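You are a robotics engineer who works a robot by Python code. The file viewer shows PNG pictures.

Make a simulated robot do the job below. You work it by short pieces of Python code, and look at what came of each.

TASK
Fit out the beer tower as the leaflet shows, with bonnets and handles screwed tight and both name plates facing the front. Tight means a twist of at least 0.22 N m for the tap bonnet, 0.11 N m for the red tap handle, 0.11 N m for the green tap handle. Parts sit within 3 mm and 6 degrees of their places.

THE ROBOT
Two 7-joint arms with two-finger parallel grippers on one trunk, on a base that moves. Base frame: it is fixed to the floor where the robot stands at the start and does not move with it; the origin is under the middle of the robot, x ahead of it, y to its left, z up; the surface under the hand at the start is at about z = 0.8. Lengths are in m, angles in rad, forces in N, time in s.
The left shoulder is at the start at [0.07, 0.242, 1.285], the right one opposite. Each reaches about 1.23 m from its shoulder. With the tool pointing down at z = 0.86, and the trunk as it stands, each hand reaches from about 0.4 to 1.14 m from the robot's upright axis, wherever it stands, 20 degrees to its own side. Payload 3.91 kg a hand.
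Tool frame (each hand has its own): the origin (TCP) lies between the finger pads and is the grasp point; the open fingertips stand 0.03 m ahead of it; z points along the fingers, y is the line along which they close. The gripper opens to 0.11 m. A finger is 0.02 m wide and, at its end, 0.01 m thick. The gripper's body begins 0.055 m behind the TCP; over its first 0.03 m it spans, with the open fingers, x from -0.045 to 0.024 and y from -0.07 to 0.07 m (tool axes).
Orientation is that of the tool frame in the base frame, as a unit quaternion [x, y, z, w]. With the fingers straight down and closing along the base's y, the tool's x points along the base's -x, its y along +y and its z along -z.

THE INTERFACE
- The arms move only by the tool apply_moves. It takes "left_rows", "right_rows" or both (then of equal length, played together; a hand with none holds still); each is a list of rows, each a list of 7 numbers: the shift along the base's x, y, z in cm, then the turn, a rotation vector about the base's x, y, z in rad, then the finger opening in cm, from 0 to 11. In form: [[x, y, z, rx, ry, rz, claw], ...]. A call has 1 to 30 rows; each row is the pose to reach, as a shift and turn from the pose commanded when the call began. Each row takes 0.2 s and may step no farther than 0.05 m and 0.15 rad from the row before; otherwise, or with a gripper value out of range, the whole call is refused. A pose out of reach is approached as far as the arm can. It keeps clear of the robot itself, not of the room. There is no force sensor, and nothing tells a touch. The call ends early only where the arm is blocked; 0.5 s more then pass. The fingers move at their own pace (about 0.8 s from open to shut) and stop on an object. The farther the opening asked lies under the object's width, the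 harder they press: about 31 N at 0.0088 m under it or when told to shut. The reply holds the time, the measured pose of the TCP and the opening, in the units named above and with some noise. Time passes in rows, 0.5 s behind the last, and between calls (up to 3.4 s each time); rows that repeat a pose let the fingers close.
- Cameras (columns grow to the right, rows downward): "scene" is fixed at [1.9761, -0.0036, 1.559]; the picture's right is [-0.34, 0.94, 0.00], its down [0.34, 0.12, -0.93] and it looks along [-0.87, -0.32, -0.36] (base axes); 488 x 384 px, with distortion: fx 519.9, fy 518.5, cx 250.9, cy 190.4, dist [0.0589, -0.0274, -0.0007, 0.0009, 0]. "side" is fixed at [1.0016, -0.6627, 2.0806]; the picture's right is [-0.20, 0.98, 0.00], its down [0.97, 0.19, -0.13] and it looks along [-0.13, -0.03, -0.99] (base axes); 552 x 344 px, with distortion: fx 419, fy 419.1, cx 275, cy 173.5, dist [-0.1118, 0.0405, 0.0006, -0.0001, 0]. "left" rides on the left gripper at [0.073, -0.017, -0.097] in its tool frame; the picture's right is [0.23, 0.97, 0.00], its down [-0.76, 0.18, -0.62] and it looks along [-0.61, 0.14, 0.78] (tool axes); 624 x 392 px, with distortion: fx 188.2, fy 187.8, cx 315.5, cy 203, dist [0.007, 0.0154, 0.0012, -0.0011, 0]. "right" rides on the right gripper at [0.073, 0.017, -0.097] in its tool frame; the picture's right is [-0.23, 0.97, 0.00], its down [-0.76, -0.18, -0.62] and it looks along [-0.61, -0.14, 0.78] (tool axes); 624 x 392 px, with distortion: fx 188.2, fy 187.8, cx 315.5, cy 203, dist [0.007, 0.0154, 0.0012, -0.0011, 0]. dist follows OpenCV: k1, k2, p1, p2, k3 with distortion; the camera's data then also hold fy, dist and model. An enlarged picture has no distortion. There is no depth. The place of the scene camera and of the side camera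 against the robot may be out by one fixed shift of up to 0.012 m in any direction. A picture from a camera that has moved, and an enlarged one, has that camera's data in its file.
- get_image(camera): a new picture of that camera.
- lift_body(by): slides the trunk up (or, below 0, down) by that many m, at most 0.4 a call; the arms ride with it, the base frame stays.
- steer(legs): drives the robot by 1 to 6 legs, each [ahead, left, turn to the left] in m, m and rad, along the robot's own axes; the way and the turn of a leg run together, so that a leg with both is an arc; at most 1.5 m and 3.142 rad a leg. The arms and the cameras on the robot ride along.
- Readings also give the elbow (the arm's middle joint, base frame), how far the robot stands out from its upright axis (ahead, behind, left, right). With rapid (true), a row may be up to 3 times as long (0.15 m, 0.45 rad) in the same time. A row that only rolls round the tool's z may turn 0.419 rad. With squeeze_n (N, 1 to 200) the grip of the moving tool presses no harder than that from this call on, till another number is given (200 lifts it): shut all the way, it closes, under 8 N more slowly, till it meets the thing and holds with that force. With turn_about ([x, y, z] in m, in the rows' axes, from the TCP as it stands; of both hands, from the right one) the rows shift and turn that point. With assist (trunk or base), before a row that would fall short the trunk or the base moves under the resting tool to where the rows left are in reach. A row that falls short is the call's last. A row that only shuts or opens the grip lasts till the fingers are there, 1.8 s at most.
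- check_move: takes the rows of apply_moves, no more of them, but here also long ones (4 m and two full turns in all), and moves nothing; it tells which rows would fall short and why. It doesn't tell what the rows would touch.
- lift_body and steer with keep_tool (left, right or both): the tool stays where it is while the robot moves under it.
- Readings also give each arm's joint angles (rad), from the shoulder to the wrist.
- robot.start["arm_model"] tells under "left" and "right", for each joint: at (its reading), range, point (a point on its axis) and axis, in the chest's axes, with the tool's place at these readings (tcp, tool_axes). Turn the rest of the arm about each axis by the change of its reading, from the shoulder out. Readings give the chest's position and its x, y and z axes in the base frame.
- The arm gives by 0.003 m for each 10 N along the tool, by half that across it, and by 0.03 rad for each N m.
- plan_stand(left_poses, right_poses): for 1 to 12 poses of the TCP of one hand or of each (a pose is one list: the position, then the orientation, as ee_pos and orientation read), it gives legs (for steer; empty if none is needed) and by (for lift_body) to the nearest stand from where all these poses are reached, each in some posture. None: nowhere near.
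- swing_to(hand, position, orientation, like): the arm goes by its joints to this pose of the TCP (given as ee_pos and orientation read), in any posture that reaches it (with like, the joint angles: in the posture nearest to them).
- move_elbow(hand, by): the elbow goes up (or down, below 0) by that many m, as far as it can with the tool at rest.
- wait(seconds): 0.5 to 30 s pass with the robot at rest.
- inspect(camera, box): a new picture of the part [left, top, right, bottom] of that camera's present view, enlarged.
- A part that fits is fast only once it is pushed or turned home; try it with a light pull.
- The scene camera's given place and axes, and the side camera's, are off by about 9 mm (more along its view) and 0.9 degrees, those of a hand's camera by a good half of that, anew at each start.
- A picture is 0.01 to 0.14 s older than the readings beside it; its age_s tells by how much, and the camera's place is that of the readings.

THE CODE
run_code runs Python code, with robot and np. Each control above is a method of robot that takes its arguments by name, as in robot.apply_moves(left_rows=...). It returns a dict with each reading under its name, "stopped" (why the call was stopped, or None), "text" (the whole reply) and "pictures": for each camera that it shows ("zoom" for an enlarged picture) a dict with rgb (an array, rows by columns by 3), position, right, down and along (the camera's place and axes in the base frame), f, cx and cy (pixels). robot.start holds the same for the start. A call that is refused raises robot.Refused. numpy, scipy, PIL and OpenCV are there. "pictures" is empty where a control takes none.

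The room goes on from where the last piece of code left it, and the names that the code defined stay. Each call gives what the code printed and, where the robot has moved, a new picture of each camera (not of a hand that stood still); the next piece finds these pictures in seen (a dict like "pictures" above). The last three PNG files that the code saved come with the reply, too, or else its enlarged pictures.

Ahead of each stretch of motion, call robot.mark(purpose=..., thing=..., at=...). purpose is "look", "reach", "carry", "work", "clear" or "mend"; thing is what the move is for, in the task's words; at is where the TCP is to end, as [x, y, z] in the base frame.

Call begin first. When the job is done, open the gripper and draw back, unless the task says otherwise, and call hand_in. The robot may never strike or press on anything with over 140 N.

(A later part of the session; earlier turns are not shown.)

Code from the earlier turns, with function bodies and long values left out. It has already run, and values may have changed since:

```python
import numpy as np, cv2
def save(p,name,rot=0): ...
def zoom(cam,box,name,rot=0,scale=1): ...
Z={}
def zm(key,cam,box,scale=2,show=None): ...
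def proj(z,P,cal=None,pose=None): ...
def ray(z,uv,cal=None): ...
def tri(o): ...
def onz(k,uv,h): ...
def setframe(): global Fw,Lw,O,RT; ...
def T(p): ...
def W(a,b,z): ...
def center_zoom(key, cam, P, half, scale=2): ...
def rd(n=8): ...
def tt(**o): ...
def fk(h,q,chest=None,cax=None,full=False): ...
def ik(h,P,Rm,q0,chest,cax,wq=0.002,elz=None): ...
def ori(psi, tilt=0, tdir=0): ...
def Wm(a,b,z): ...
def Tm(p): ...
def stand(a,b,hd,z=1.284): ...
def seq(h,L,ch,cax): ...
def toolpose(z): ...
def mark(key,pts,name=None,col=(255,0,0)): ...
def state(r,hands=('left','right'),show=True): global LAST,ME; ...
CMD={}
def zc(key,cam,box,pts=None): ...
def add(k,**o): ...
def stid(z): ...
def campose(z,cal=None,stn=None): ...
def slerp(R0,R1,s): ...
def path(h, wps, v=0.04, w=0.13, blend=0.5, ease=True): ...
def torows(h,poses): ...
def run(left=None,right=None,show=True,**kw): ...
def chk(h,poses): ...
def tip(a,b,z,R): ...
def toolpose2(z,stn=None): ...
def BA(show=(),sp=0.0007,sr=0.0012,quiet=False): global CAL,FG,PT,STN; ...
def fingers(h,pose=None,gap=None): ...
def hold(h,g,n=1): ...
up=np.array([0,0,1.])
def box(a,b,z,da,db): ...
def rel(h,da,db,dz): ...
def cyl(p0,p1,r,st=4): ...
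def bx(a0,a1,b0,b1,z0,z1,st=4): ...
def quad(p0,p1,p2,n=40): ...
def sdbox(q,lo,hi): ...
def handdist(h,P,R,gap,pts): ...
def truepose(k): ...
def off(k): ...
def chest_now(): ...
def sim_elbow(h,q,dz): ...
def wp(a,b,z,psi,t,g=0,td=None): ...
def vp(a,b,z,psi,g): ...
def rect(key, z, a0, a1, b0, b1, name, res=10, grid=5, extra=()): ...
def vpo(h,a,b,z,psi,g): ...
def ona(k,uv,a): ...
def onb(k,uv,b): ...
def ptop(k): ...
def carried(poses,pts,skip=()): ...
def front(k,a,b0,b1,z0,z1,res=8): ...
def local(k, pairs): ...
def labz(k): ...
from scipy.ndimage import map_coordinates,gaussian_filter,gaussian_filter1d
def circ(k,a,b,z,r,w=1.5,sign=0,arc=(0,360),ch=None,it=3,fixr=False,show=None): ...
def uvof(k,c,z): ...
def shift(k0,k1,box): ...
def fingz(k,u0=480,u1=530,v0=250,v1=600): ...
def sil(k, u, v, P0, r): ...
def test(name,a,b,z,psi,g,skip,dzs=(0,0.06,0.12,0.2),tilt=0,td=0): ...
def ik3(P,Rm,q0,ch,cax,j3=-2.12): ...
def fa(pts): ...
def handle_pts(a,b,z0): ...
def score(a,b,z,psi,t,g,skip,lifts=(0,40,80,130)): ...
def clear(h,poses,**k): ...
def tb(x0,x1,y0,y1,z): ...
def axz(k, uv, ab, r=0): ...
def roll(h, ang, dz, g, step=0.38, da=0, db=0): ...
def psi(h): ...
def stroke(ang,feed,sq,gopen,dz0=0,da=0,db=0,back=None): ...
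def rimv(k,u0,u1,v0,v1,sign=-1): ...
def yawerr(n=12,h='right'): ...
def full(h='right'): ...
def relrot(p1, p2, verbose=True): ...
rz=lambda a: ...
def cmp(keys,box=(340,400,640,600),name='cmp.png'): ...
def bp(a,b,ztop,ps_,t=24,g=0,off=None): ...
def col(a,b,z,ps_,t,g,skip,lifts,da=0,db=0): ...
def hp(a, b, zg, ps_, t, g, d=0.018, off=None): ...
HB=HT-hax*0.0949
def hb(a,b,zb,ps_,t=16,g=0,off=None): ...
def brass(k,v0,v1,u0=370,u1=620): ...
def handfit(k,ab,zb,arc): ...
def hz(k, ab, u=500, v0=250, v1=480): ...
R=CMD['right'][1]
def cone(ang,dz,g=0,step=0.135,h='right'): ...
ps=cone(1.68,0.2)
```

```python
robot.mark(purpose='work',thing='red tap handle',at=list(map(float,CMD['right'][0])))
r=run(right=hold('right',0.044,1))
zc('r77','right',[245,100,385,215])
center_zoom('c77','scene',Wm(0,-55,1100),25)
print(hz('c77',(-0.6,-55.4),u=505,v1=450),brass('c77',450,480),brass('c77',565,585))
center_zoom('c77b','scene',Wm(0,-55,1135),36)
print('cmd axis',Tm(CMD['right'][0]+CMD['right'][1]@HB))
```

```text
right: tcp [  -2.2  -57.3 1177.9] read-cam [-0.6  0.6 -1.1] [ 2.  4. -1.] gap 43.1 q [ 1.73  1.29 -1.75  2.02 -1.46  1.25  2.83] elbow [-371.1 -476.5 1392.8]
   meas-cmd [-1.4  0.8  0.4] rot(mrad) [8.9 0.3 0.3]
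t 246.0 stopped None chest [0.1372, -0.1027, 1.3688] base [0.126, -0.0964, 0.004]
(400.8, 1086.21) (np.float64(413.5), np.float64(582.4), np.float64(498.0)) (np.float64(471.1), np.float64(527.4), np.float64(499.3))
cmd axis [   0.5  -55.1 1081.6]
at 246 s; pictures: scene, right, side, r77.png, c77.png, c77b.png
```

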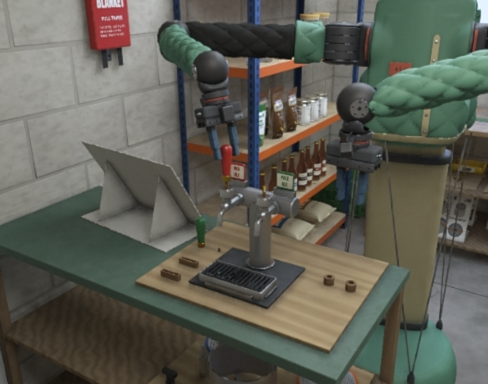

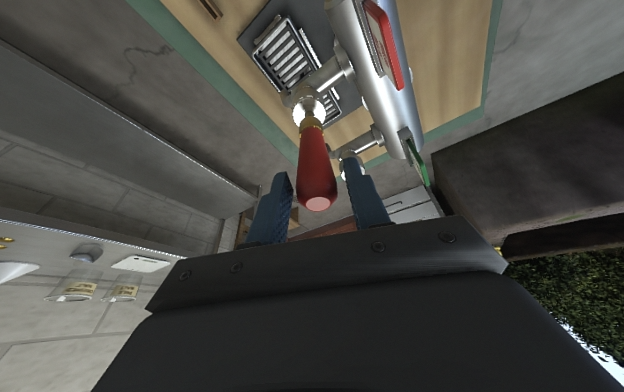

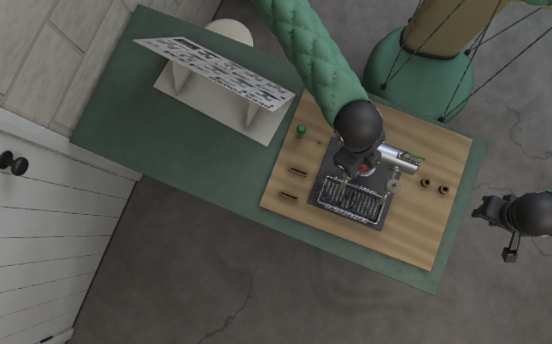

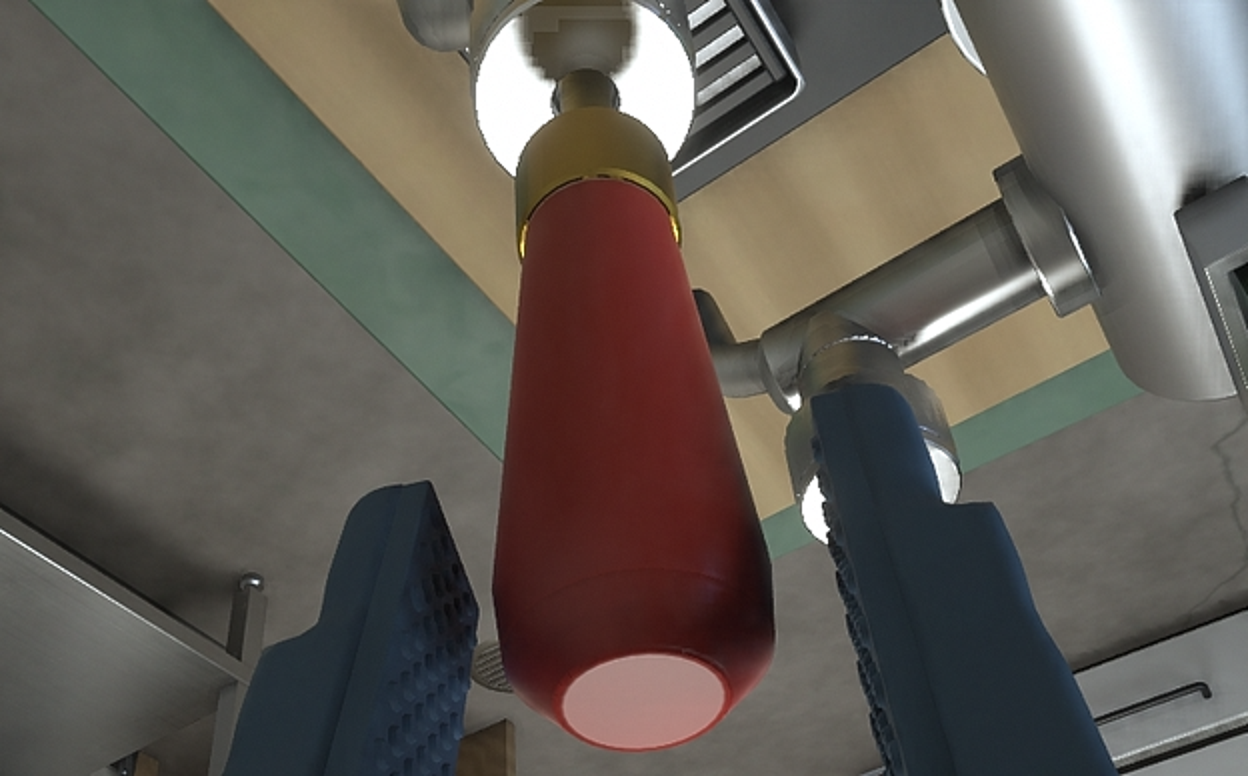

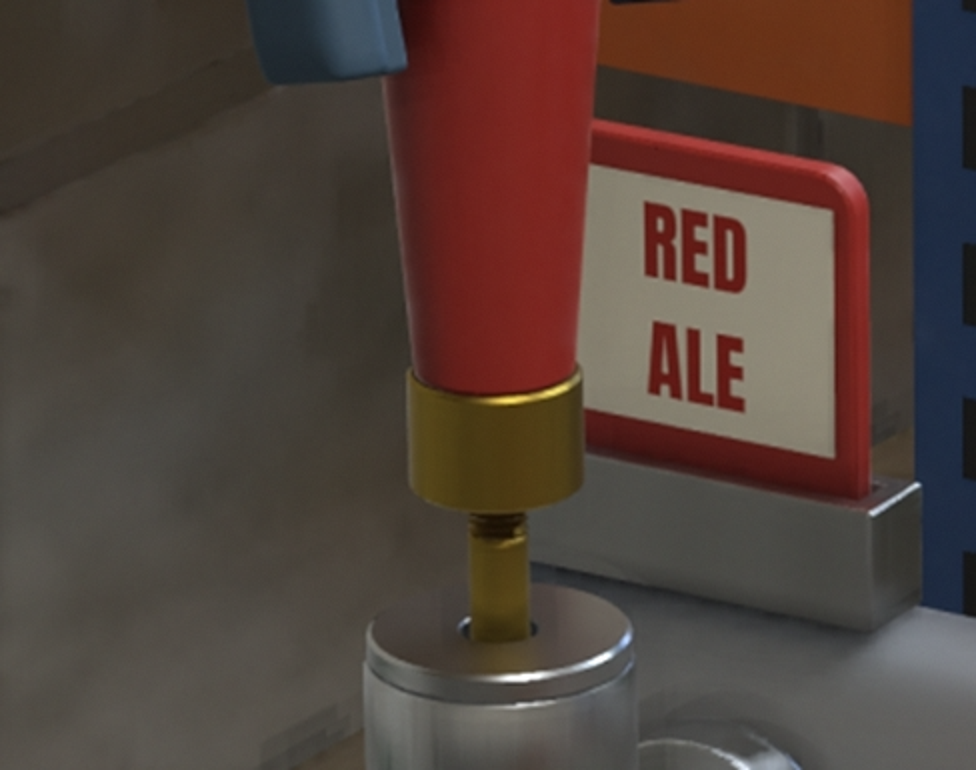

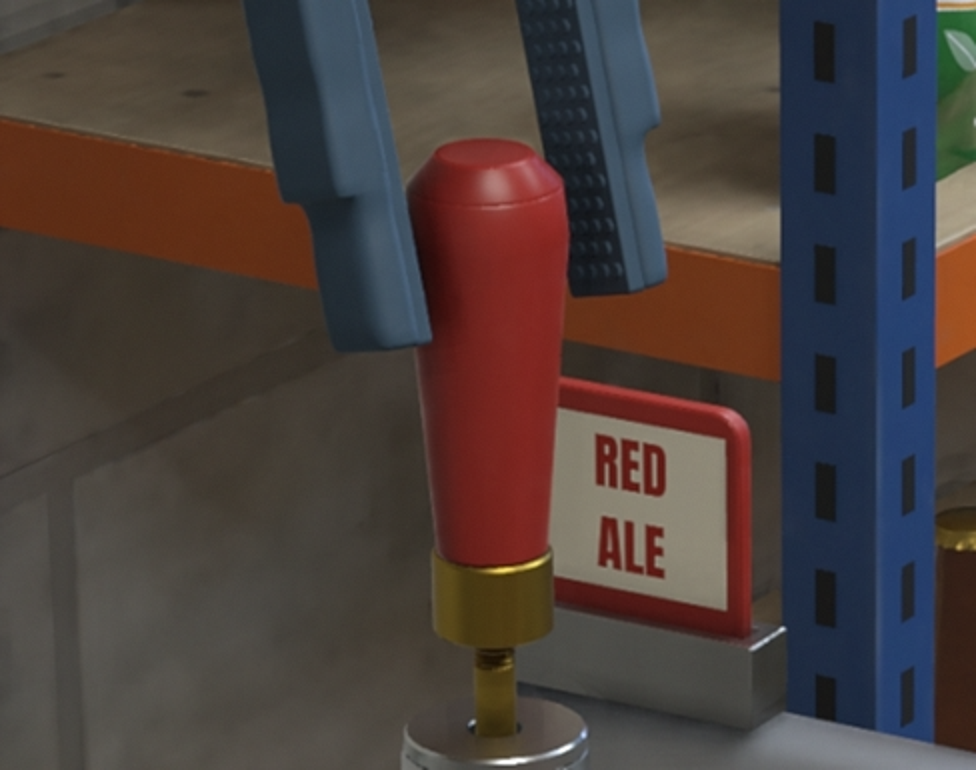

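```python
gp=CMD['right'][0]+CMD['right'][1][:,2]*0.018; g_=Tm(gp); p0=np.degrees(np.arctan2(*(CMD['right'][1][:,0]@RT)[[1,0]])); print(g_,p0)
z0=np.zeros(3)
ps=[hp(g_[0]+(0.6-g_[0])*s,g_[1]+(-55.0-g_[1])*s,g_[2]+1.0*s,p0+ds,16*(1-s),0.044,off=z0) for s,ds in((0.2,2),(0.6,7),(1.0,12))]
sv=CMD['right']; CMD['right']=(ps[-1][0],ps[-1][1])
ps+=roll('right',-np.radians(213-(p0+12)),0,0.042,step=0.40); CMD['right']=sv
clear('right',ps,thr=30,skip=('tapR','levR'))
robot.mark(purpose='reach',thing='red tap handle',at=list(map(float,ps[-1][0])))
r=run(right=ps)
zc('r78','right',[245,100,385,215])
center_zoom('c78b','scene',Wm(0,-55,1135),36)
```

```text
[   1.   -53.5 1160.2] -111.2569095819783
right 18 {}
   q min [ 1.73  1.18 -1.8   1.97 -1.53  1.31 -2.75] max [ 1.77  1.26 -1.75  2.   -1.47  1.52  2.8 ] end elbow [-316. -444. 1397.]
right: tcp [  -1.9  -57.  1181.8] read-cam [-1.9  2.3  0. ] [-0.  2.  1.] gap 42.7 q [ 1.73  1.18 -1.74  1.99 -1.53  1.52 -2.74] elbow [-326.4 -442.9 1399.3]
   meas-cmd [-2.5 -2.   2.6] rot(mrad) [3.  3.4 2.1]
t 250.1 stopped None chest [0.1376, -0.1019, 1.3694] base [0.126, -0.0964, 0.004]
at 250 s; pictures: scene, right, side, r78.png, c78b.png
```

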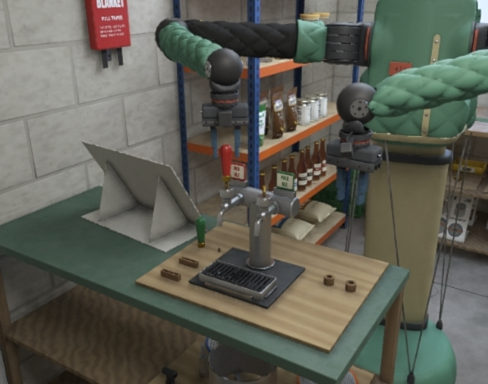

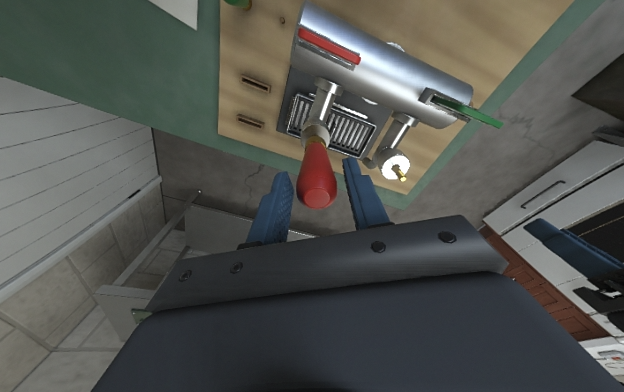

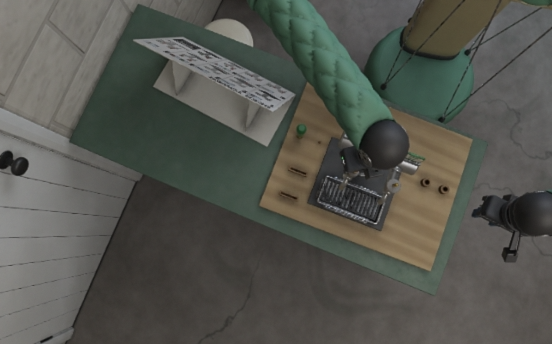

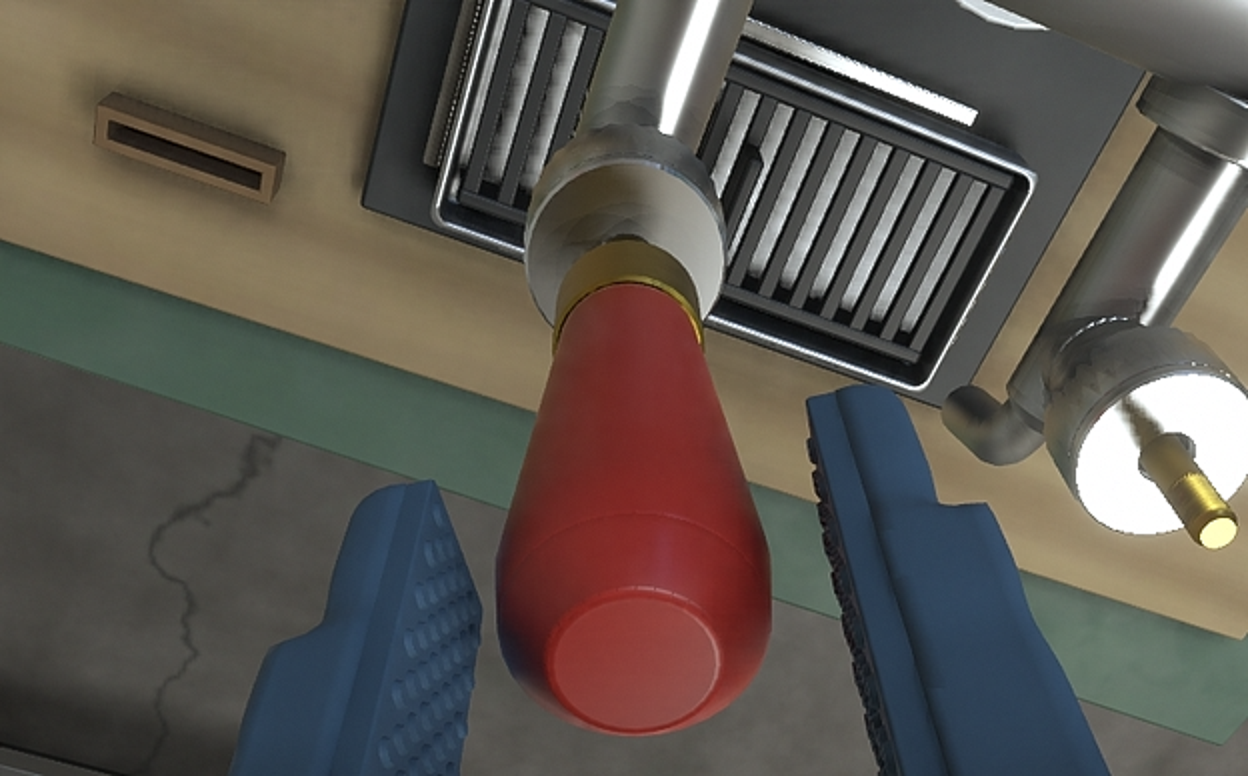

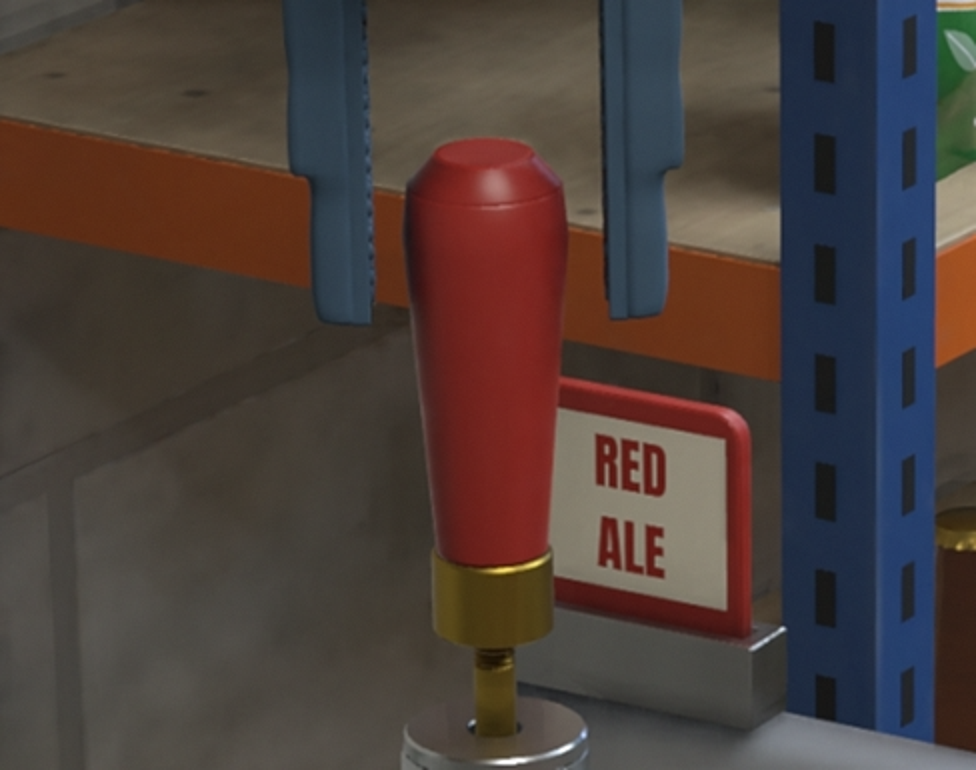

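```python
tp,tR=truepose('r78'); t_=Tm(tp)
ztop=axz('c78b',(484,153),(-0.6,-55.4),0); ztip=axz('c78b',(489,320),(-0.6,-55.4),8); print(ztop,ztip,t_)
for dz in(0,-1,1):
    h_=Tm(onz('r78',(635,662),(ztop+dz)/1000)); c=circ('r78',h_[0],h_[1],ztop+dz,8.35,w=1.0,sign=-1,ch=(0,1,1)); print(((Wm(c[0],c[1],ztop+dz)-tp)@tR*1000).round(2), (c[:2]-t_[:2]).round(2))
```

```text
1179.63 1149.9 [  -1.9  -57.  1181.8]
r78 circle [ -0.42 -56.41   8.5 ] inliers 0.98
[-1.57 -0.34  2.2 ] [1.48 0.59]
r78 circle [  0.29 -56.14   8.58] inliers 0.99
[-2.31 -0.5   3.2 ] [2.19 0.86]
r78 circle [ -1.13 -56.68   8.42] inliers 0.98
[-0.83 -0.17  1.2 ] [0.77 0.32]
at 250 s; pictures: none, as the robot has not moved
```

```python
robot.mark(purpose='work',thing='red tap handle',at=list(map(float,rel('right',0.3,-0.3,-2.3))))
P=rel('right',0.3,-0.3,0); R=CMD['right'][1]
r=run(right=[(P,R,0)],squeeze_n=18,show=False)
ps=roll('right',5.6,-1.3,0,step=0.38)
ps=[(P-up*0.001*min(1,(i+1)/2),R,g) for i,(P,R,g) in enumerate(ps)]
r=run(right=ps,squeeze_n=18)
center_zoom('c79','scene',Wm(0,-55,1100),25)
print(hz('c79',(-0.6,-55.4),u=505,v1=460),brass('c79',460,490),brass('c79',575,595))
zc('r79','right',[245,100,385,215])
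```

```text
right: tcp [  -0.1  -54.5 1180.1] read-cam [0.4 1.  1.2] [ 2.  3. -2.] gap 29.5 q [ 1.78  1.18 -1.81  1.98 -1.52  1.49  2.86] elbow [-324.8 -443.2 1412.4]
   meas-cmd [-1.   0.8  3.2] rot(mrad) [ 5.4  2.3 -3.3]
t 254.7 stopped None chest [0.1366, -0.1015, 1.3704] base [0.126, -0.0964, 0.004]
(409.6, 1085.0) (np.float64(413.5), np.float64(582.6), np.float64(498.0)) (np.float64(470.7), np.float64(527.1), np.float64(498.9))
at 255 s; pictures: scene, right, side, c79.png, r79.png
```

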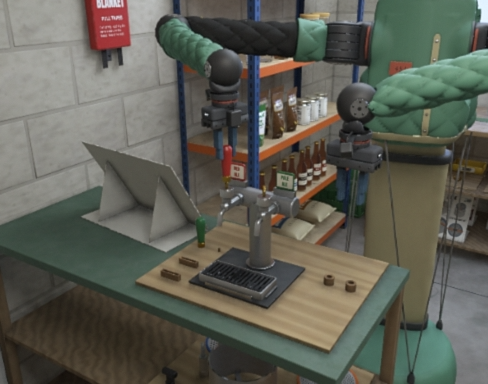

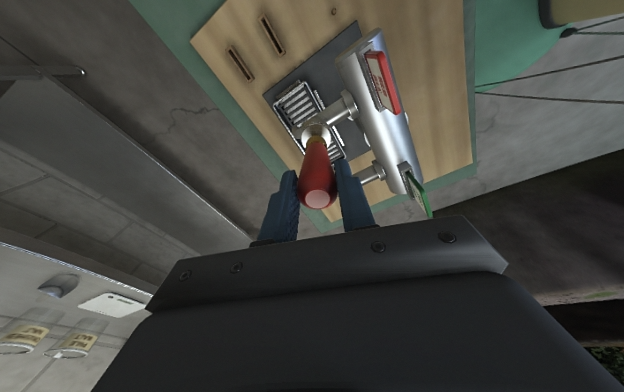

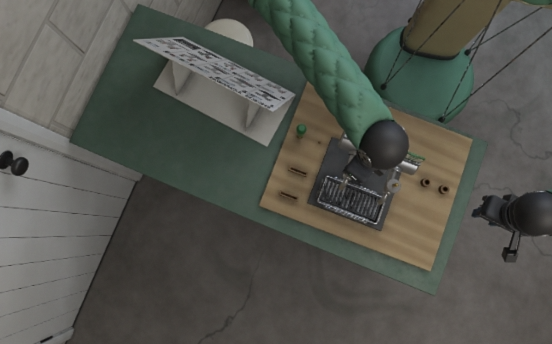

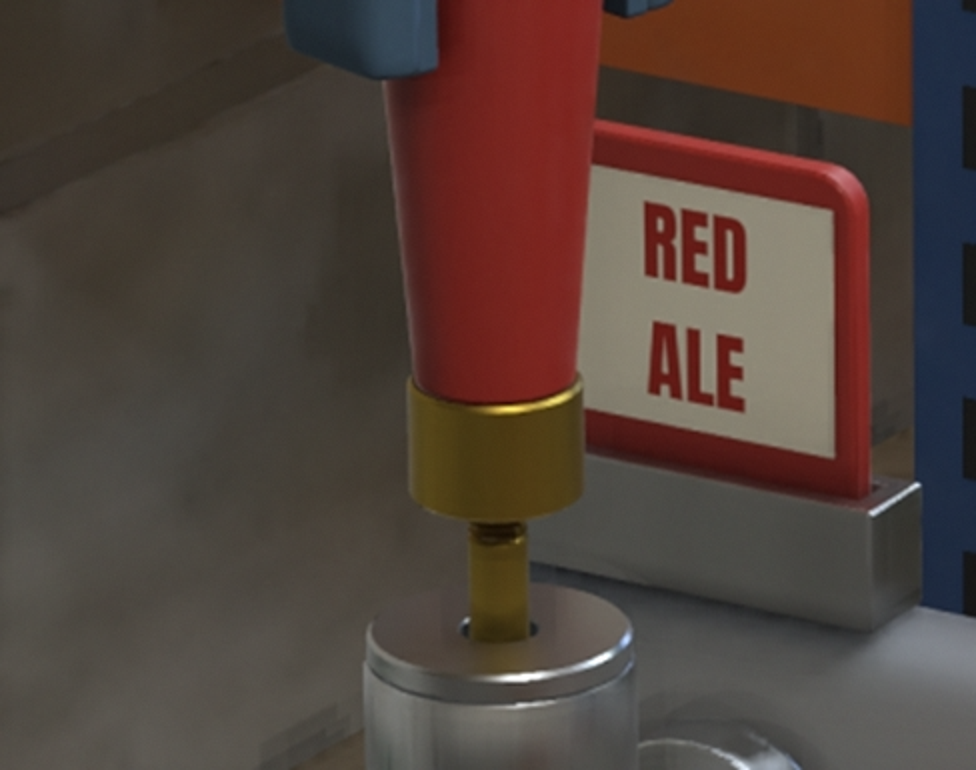

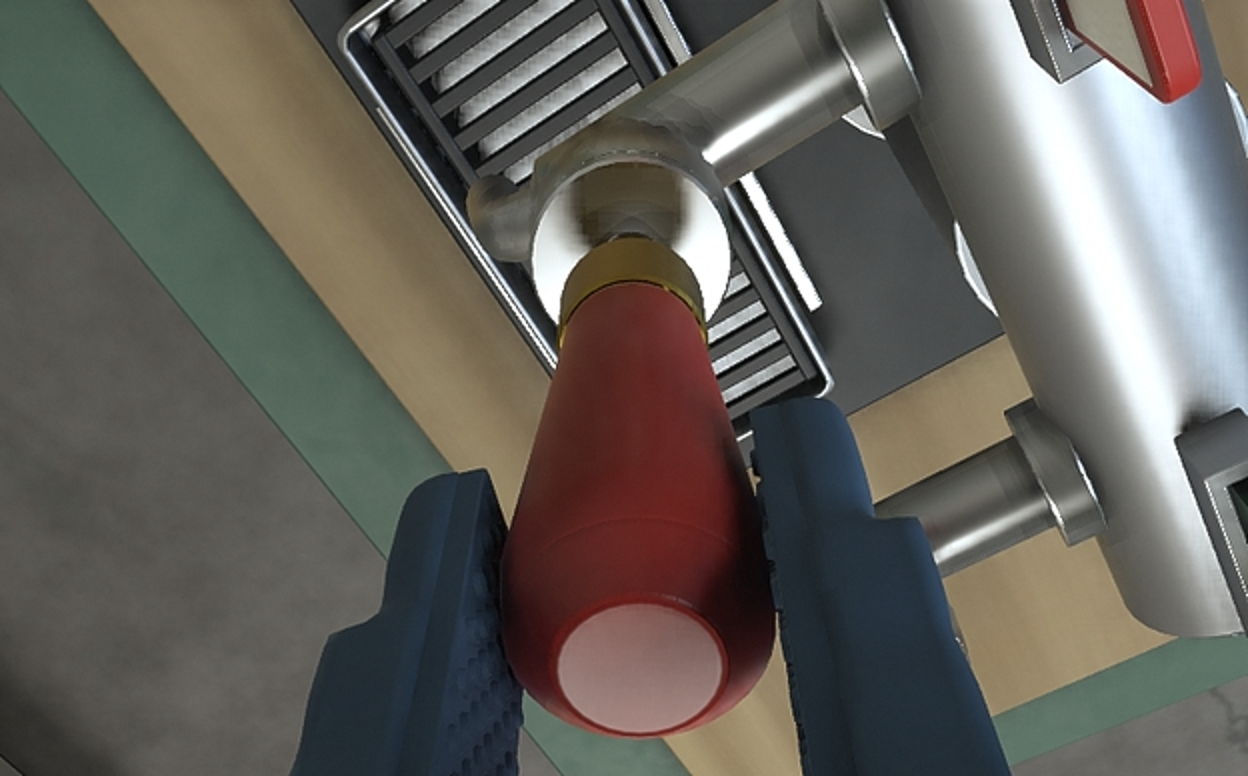

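```python
robot.mark(purpose='work',thing='red tap handle',at=list(map(float,rel('right',0,0,-1.0))))
r=stroke(5.6,1.8,18,0.040,dz0=0.8)
center_zoom('c80','scene',Wm(0,-55,1100),25)
print(hz('c80',(-0.6,-55.4),u=505,v1=470),brass('c80',470,500),brass('c80',575,595))
```

```text
right: tcp [  -0.9  -56.7 1178.6] read-cam [-0.4  2.1 -0.2] [-3.  2. -2.] gap 29.5 q [ 1.74  1.18 -1.76  1.99 -1.54  1.52 -2.74] elbow [-326.9 -447.8 1401.9]
   meas-cmd [-1.8 -1.4  0.9] rot(mrad) [-4.8  0.1  3.3]
t 259.6 stopped None chest [0.1376, -0.1024, 1.3674] base [0.126, -0.0964, 0.004]
right: tcp [  -1.3  -56.1 1177.5] read-cam [-2.4 -1.  -0.7] [-1.  0. -2.] gap 29.5 q [ 1.79  1.18 -1.82  1.99 -1.52  1.49  2.86] elbow [-326.6 -444.6 1411.4]
   meas-cmd [-2.2 -0.8  1.6] rot(mrad) [ 2.5 -3.6 -0.7]
t 263.3 stopped None chest [0.1375, -0.1023, 1.367] base [0.126, -0.0964, 0.004]
(414.5, 1084.33) (np.float64(412.8), np.float64(580.9), np.float64(496.9)) (np.float64(469.7), np.float64(526.0), np.float64(497.8))
at 263 s; pictures: scene, side, c80.png
```

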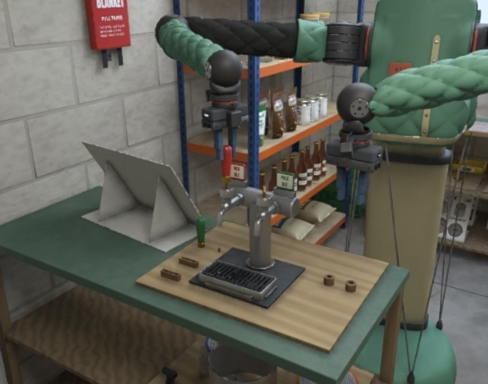

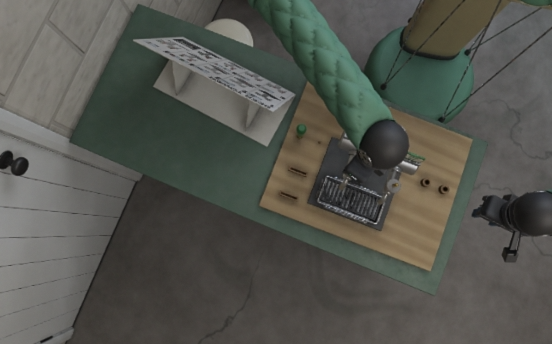

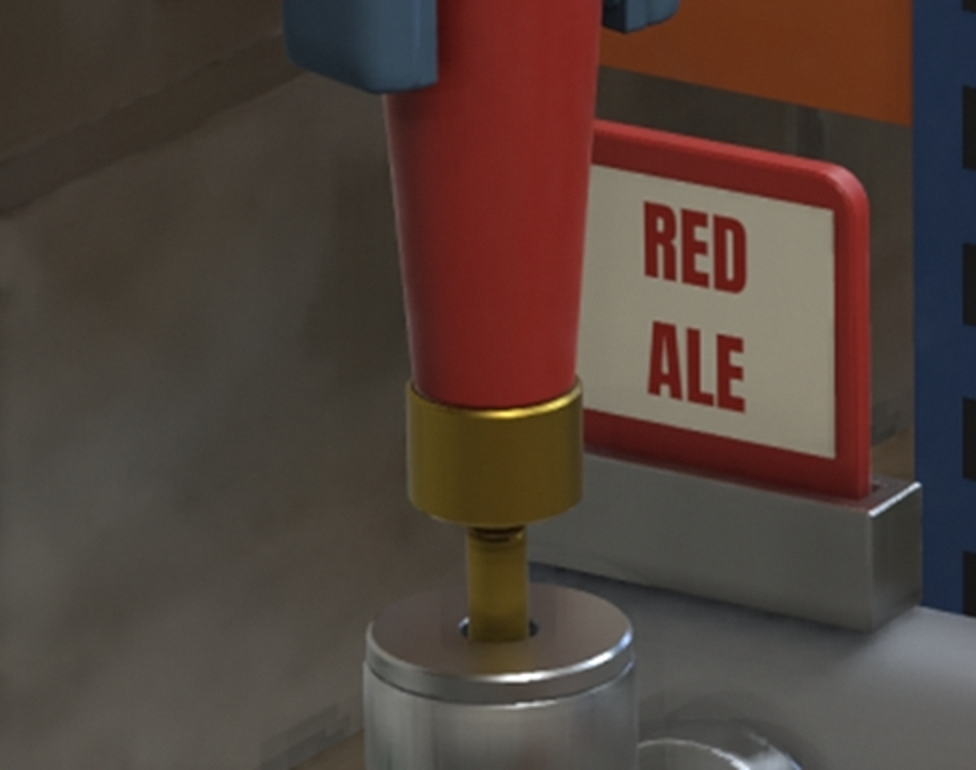

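```python
robot.mark(purpose='work',thing='red tap handle',at=list(map(float,rel('right',0,0,-0.2))))
run(right=hold('right',0.040,1),show=False)
ps=roll('right',-4.0,0.6,0.040,step=0.40)
ps=ps+[(ps[-1][0],ps[-1][1],0)]
run(right=ps,squeeze_n=200)
center_zoom('c81','scene',Wm(0,-55,1100),25); print(hz('c81',(-0.6,-55.4),u=505,v1=470),brass('c81',470,500))
P0,R0=CMD['right']
angs=np.cumsum([0.14,0.22,0.2,0.14,0.1,0.07,0.05,0.03,0.02,0.01]); print(angs[-1])
r=run(right=[(P0-up*0.0012*min(1,a/0.5),rz(a)@R0,0) for a in angs])
center_zoom('c82','scene',Wm(0,-55,1100),25); print(hz('c82',(-0.6,-55.4),u=505,v1=470),brass('c82',470,500))
cmp(['c79','c80','c81','c82'],box=(400,470,600,600))
```

```text
right: tcp [  -1.7  -54.9 1178. ] read-cam [-0.3  2.7 -0.4] [1. 3. 0.] gap 29.5 q [ 1.76  1.18 -1.77  1.99 -1.53  1.51 -1.14] elbow [-325.7 -440.8 1403.6]
   meas-cmd [-2.6  0.4  1.5] rot(mrad) [-1.6 -2.4  0.3]
t 267.1 stopped None chest [0.138, -0.1023, 1.3644] base [0.126, -0.0964, 0.004]
(416.4, 1084.07) (np.float64(412.4), np.float64(580.9), np.float64(496.7))
0.9800000000000002
right: tcp [  -2.6  -54.4 1177.1] read-cam [1.1 1.3 0.3] [-1.  2. -3.] gap 29.5 q [ 1.75  1.19 -1.76  1.99 -1.54  1.51 -0.16] elbow [-328.2 -444.9 1403.3]
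   meas-cmd [-3.5  0.9  1.8] rot(mrad) [ 1.5 -8.1  1.1]
t 269.6 stopped None chest [0.1375, -0.1023, 1.3648] base [0.126, -0.0964, 0.004]
(418.2, 1083.83) (np.float64(413.8), np.float64(582.6), np.float64(498.2))
at 270 s; pictures: scene, right, side, c81.png, c82.png, cmp.png
```

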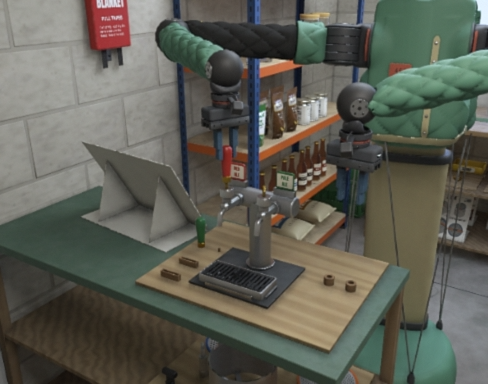

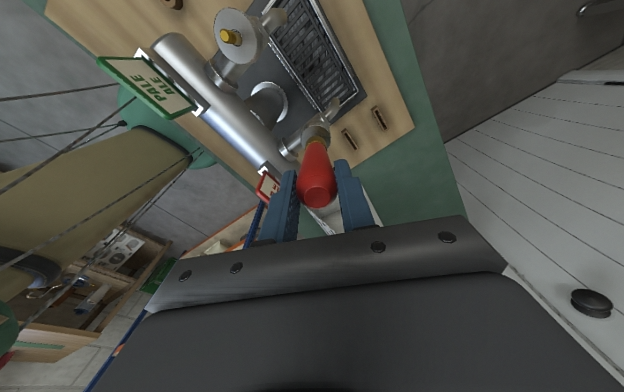

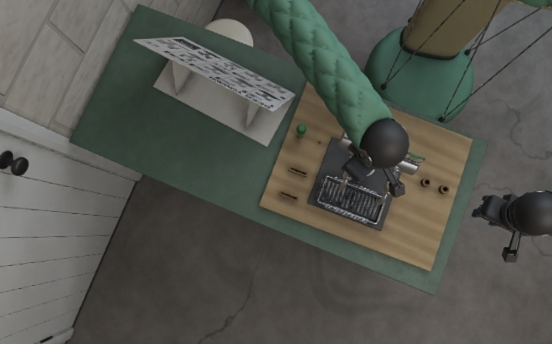

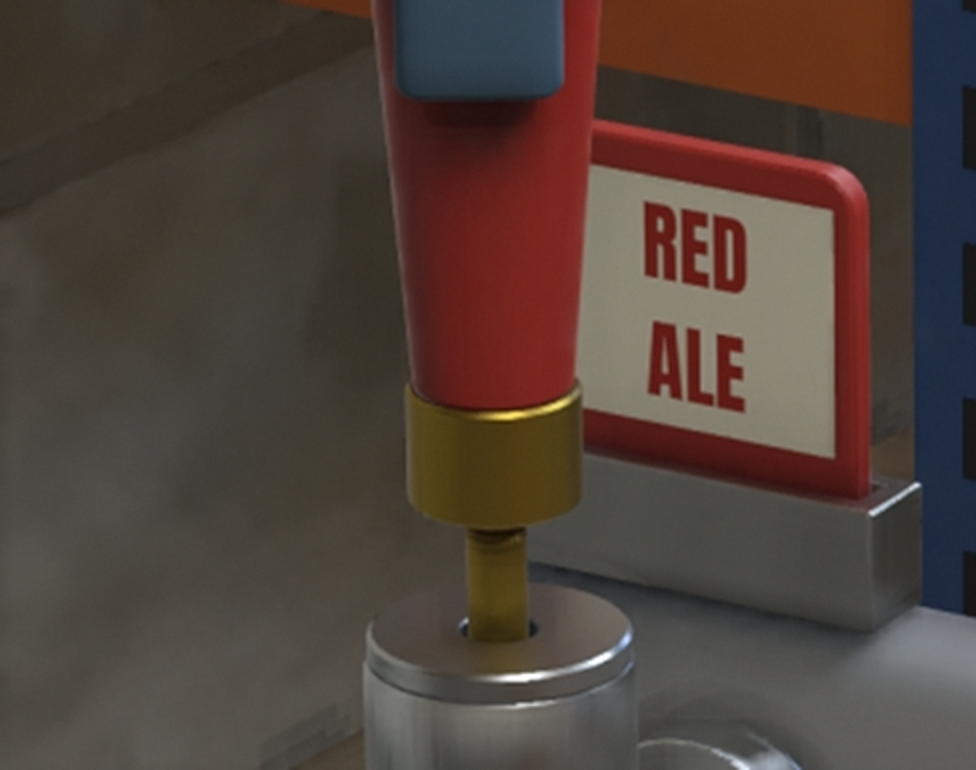

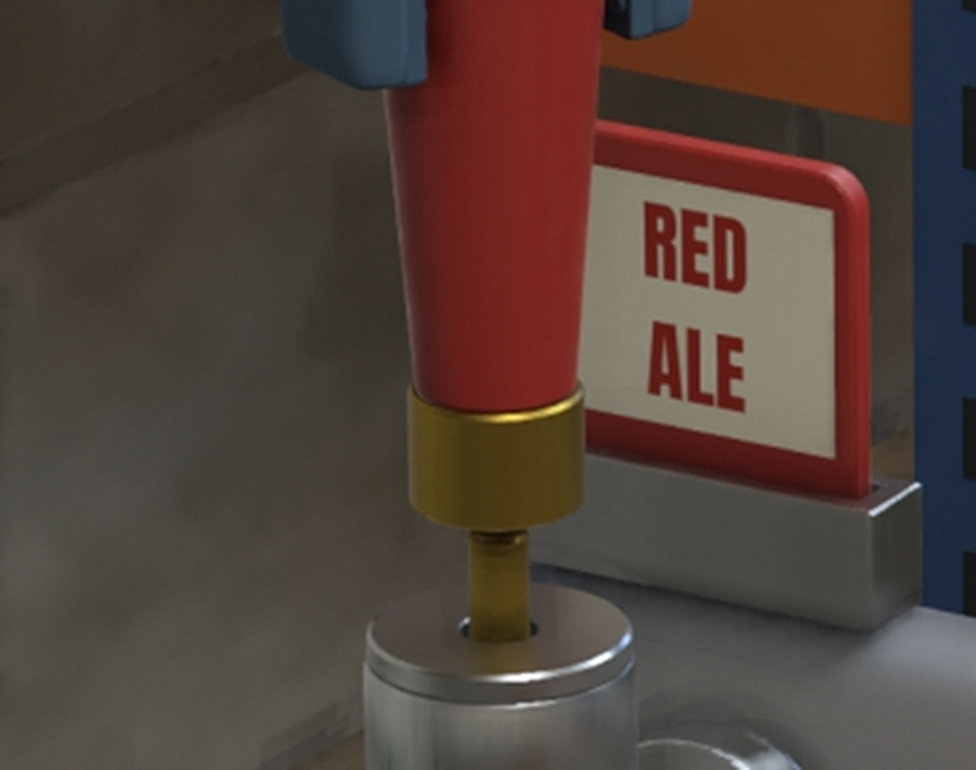

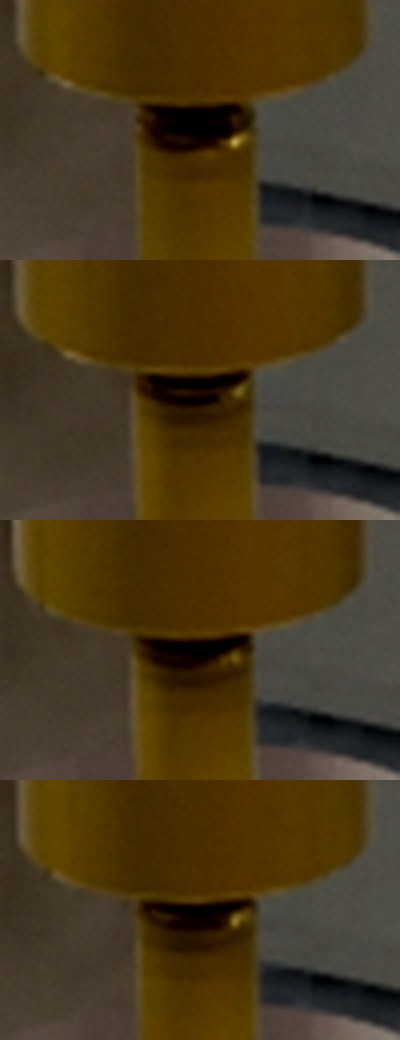

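```python
robot.mark(purpose='work',thing='red tap handle',at=list(map(float,rel('right',0.5,0,-0.9))))
P0,R0=CMD['right']
angs=np.cumsum([0.2,0.38,0.38,0.38,0.38,0.38,0.36,0.28,0.16,0.08,0.04,0.015]); print(angs[-1])
r=run(right=[(P0+RT@np.array([0.5,0,-1.0])/1000*min(1,a/2.5),rz(a)@R0,0) for a in angs])
center_zoom('c83','scene',Wm(0,-55,1100),25); print(hz('c83',(-0.6,-55.4),u=505,v1=470),brass('c83',470,500))
```

```text
3.0350000000000006
right: tcp [  -1.5  -54.1 1177.5] read-cam [-0.8 -1.6 -0.7] [-1.  1. -3.] gap 29.5 q [ 1.79  1.18 -1.81  1.98 -1.51  1.5   2.87] elbow [-322.5 -442.2 1407.6]
   meas-cmd [-2.9  1.2  3.2] rot(mrad) [ 5.   5.7 -0.2]
t 272.2 stopped None chest [0.1381, -0.1027, 1.3629] base [0.126, -0.0964, 0.004]
(422.2, 1083.27) (np.float64(412.0), np.float64(580.4), np.float64(496.2))
at 272 s; pictures: scene, right, side, c83.png
```

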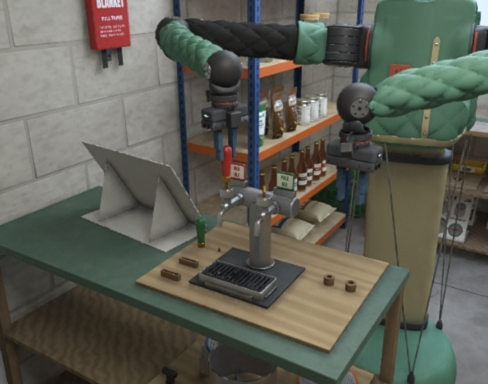

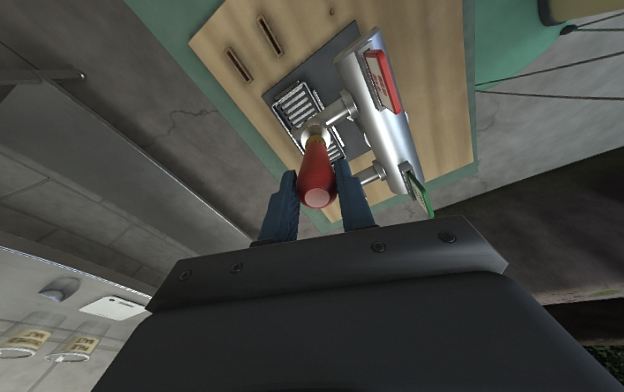

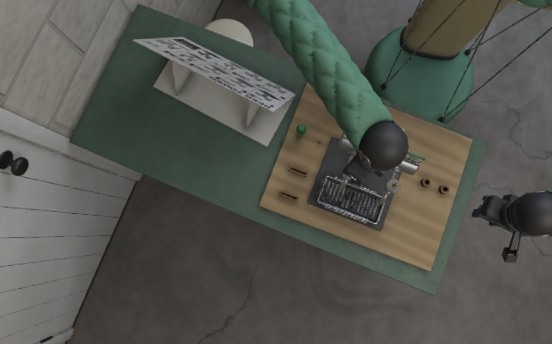

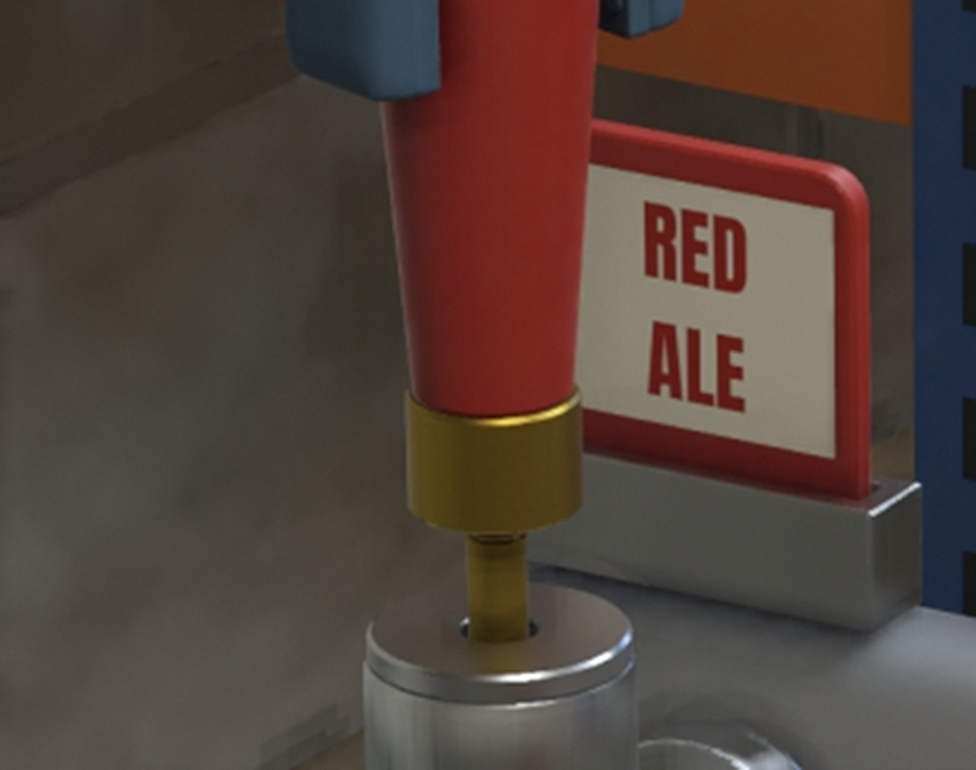

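```python
robot.mark(purpose='work',thing='red tap handle',at=list(map(float,rel('right',0,0,-0.3))))
run(right=hold('right',0.040,1),show=False)
ps=roll('right',-5.68,1.0,0.040,step=0.40)
ps=ps+[(ps[-1][0],ps[-1][1],0)]
run(right=ps,squeeze_n=200)
P0,R0=CMD['right']
angs=np.cumsum([0.2,0.38,0.38,0.38,0.36,0.3,0.2,0.14,0.1,0.07,0.05,0.03,0.02,0.01]); print(angs[-1])
r=run(right=[(P0-up*0.0013*min(1,a/1.5),rz(a)@R0,0) for a in angs])
center_zoom('c84','scene',Wm(0,-55,1100),25); print(hz('c84',(-0.6,-55.4),u=505,v1=470),brass('c84',470,500))
```

```text
right: tcp [   0.4  -55.5 1176.3] read-cam [-0.2  1.3  0.2] [0. 2. 3.] gap 29.2 q [ 1.75  1.18 -1.76  1.98 -1.52  1.52 -2.81] elbow [-324.7 -442.3 1397.5]
   meas-cmd [-1.  -0.2  1. ] rot(mrad) [1.  5.  0.2]
t 277.2 stopped None chest [0.1378, -0.1033, 1.3605] base [0.126, -0.0964, 0.004]
2.6199999999999997
right: tcp [  -1.7  -55.2 1175.2] read-cam [ 1.6  1.1 -0.4] [1. 1. 1.] gap 29.2 q [ 1.77  1.18 -1.78  1.98 -1.51  1.51 -0.2 ] elbow [-325.2 -440.7 1400.5]
   meas-cmd [-3.1  0.1  1.2] rot(mrad) [2.  7.5 2.4]
t 280.2 stopped None chest [0.1381, -0.1027, 1.3579] base [0.126, -0.0964, 0.004]
(425.0, 1082.8899999999999) (np.float64(411.3), np.float64(579.4), np.float64(495.4))
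at 280 s; pictures: scene, right, side, c84.png
```

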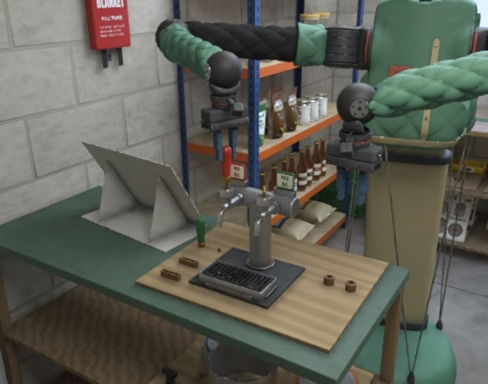

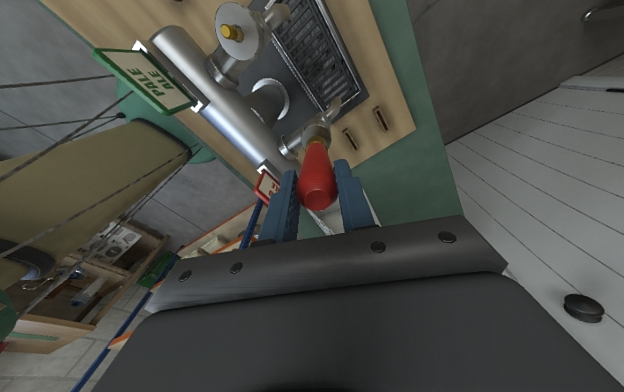

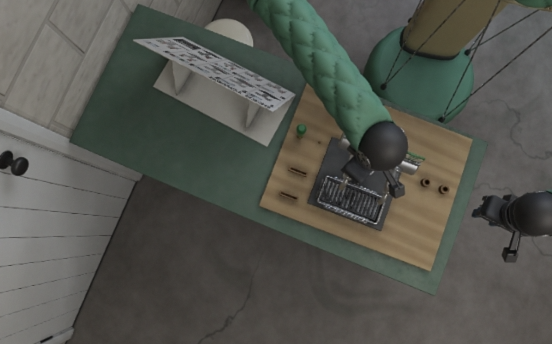

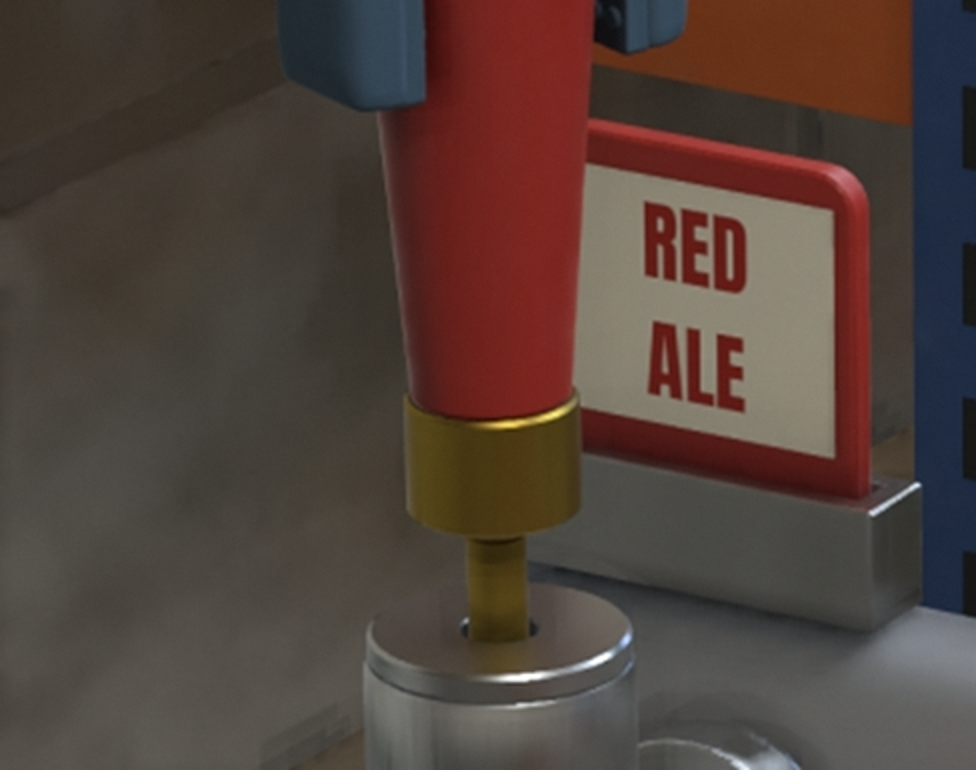

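```python
zc('r85','right',[285,125,350,170]); p1=full()
P0,R0=CMD['right']
angs=np.cumsum([0.06,0.09,0.06,0.03,0.02,0.01]); print(angs[-1])
r=run(right=[(P0-up*0.0003*min(1,a/0.15),rz(a)@R0,0) for a in angs])
zc('r86','right',[285,125,350,170])
center_zoom('c86','scene',Wm(0,-55,1100),25); print(hz('c86',(-0.6,-55.4),u=505,v1=470),brass('c86',470,500))
```

```text
0.27
right: tcp [   0.5  -53.4 1175.3] read-cam [-0.9 -0.  -0.3] [-0.  2.  0.] gap 29.2 q [ 1.78  1.18 -1.79  1.98 -1.52  1.51  0.08] elbow [-326.3 -443.1 1402.9]
   meas-cmd [-0.9  1.9  1.6] rot(mrad) [2.5 6.3 1.2]
t 281.7 stopped None chest [0.1379, -0.1028, 1.3606] base [0.126, -0.0964, 0.004]
(425.1, 1082.87) (np.float64(411.9), np.float64(580.5), np.float64(496.2))
at 282 s; pictures: scene, right, side, r85.png, r86.png, c86.png
```

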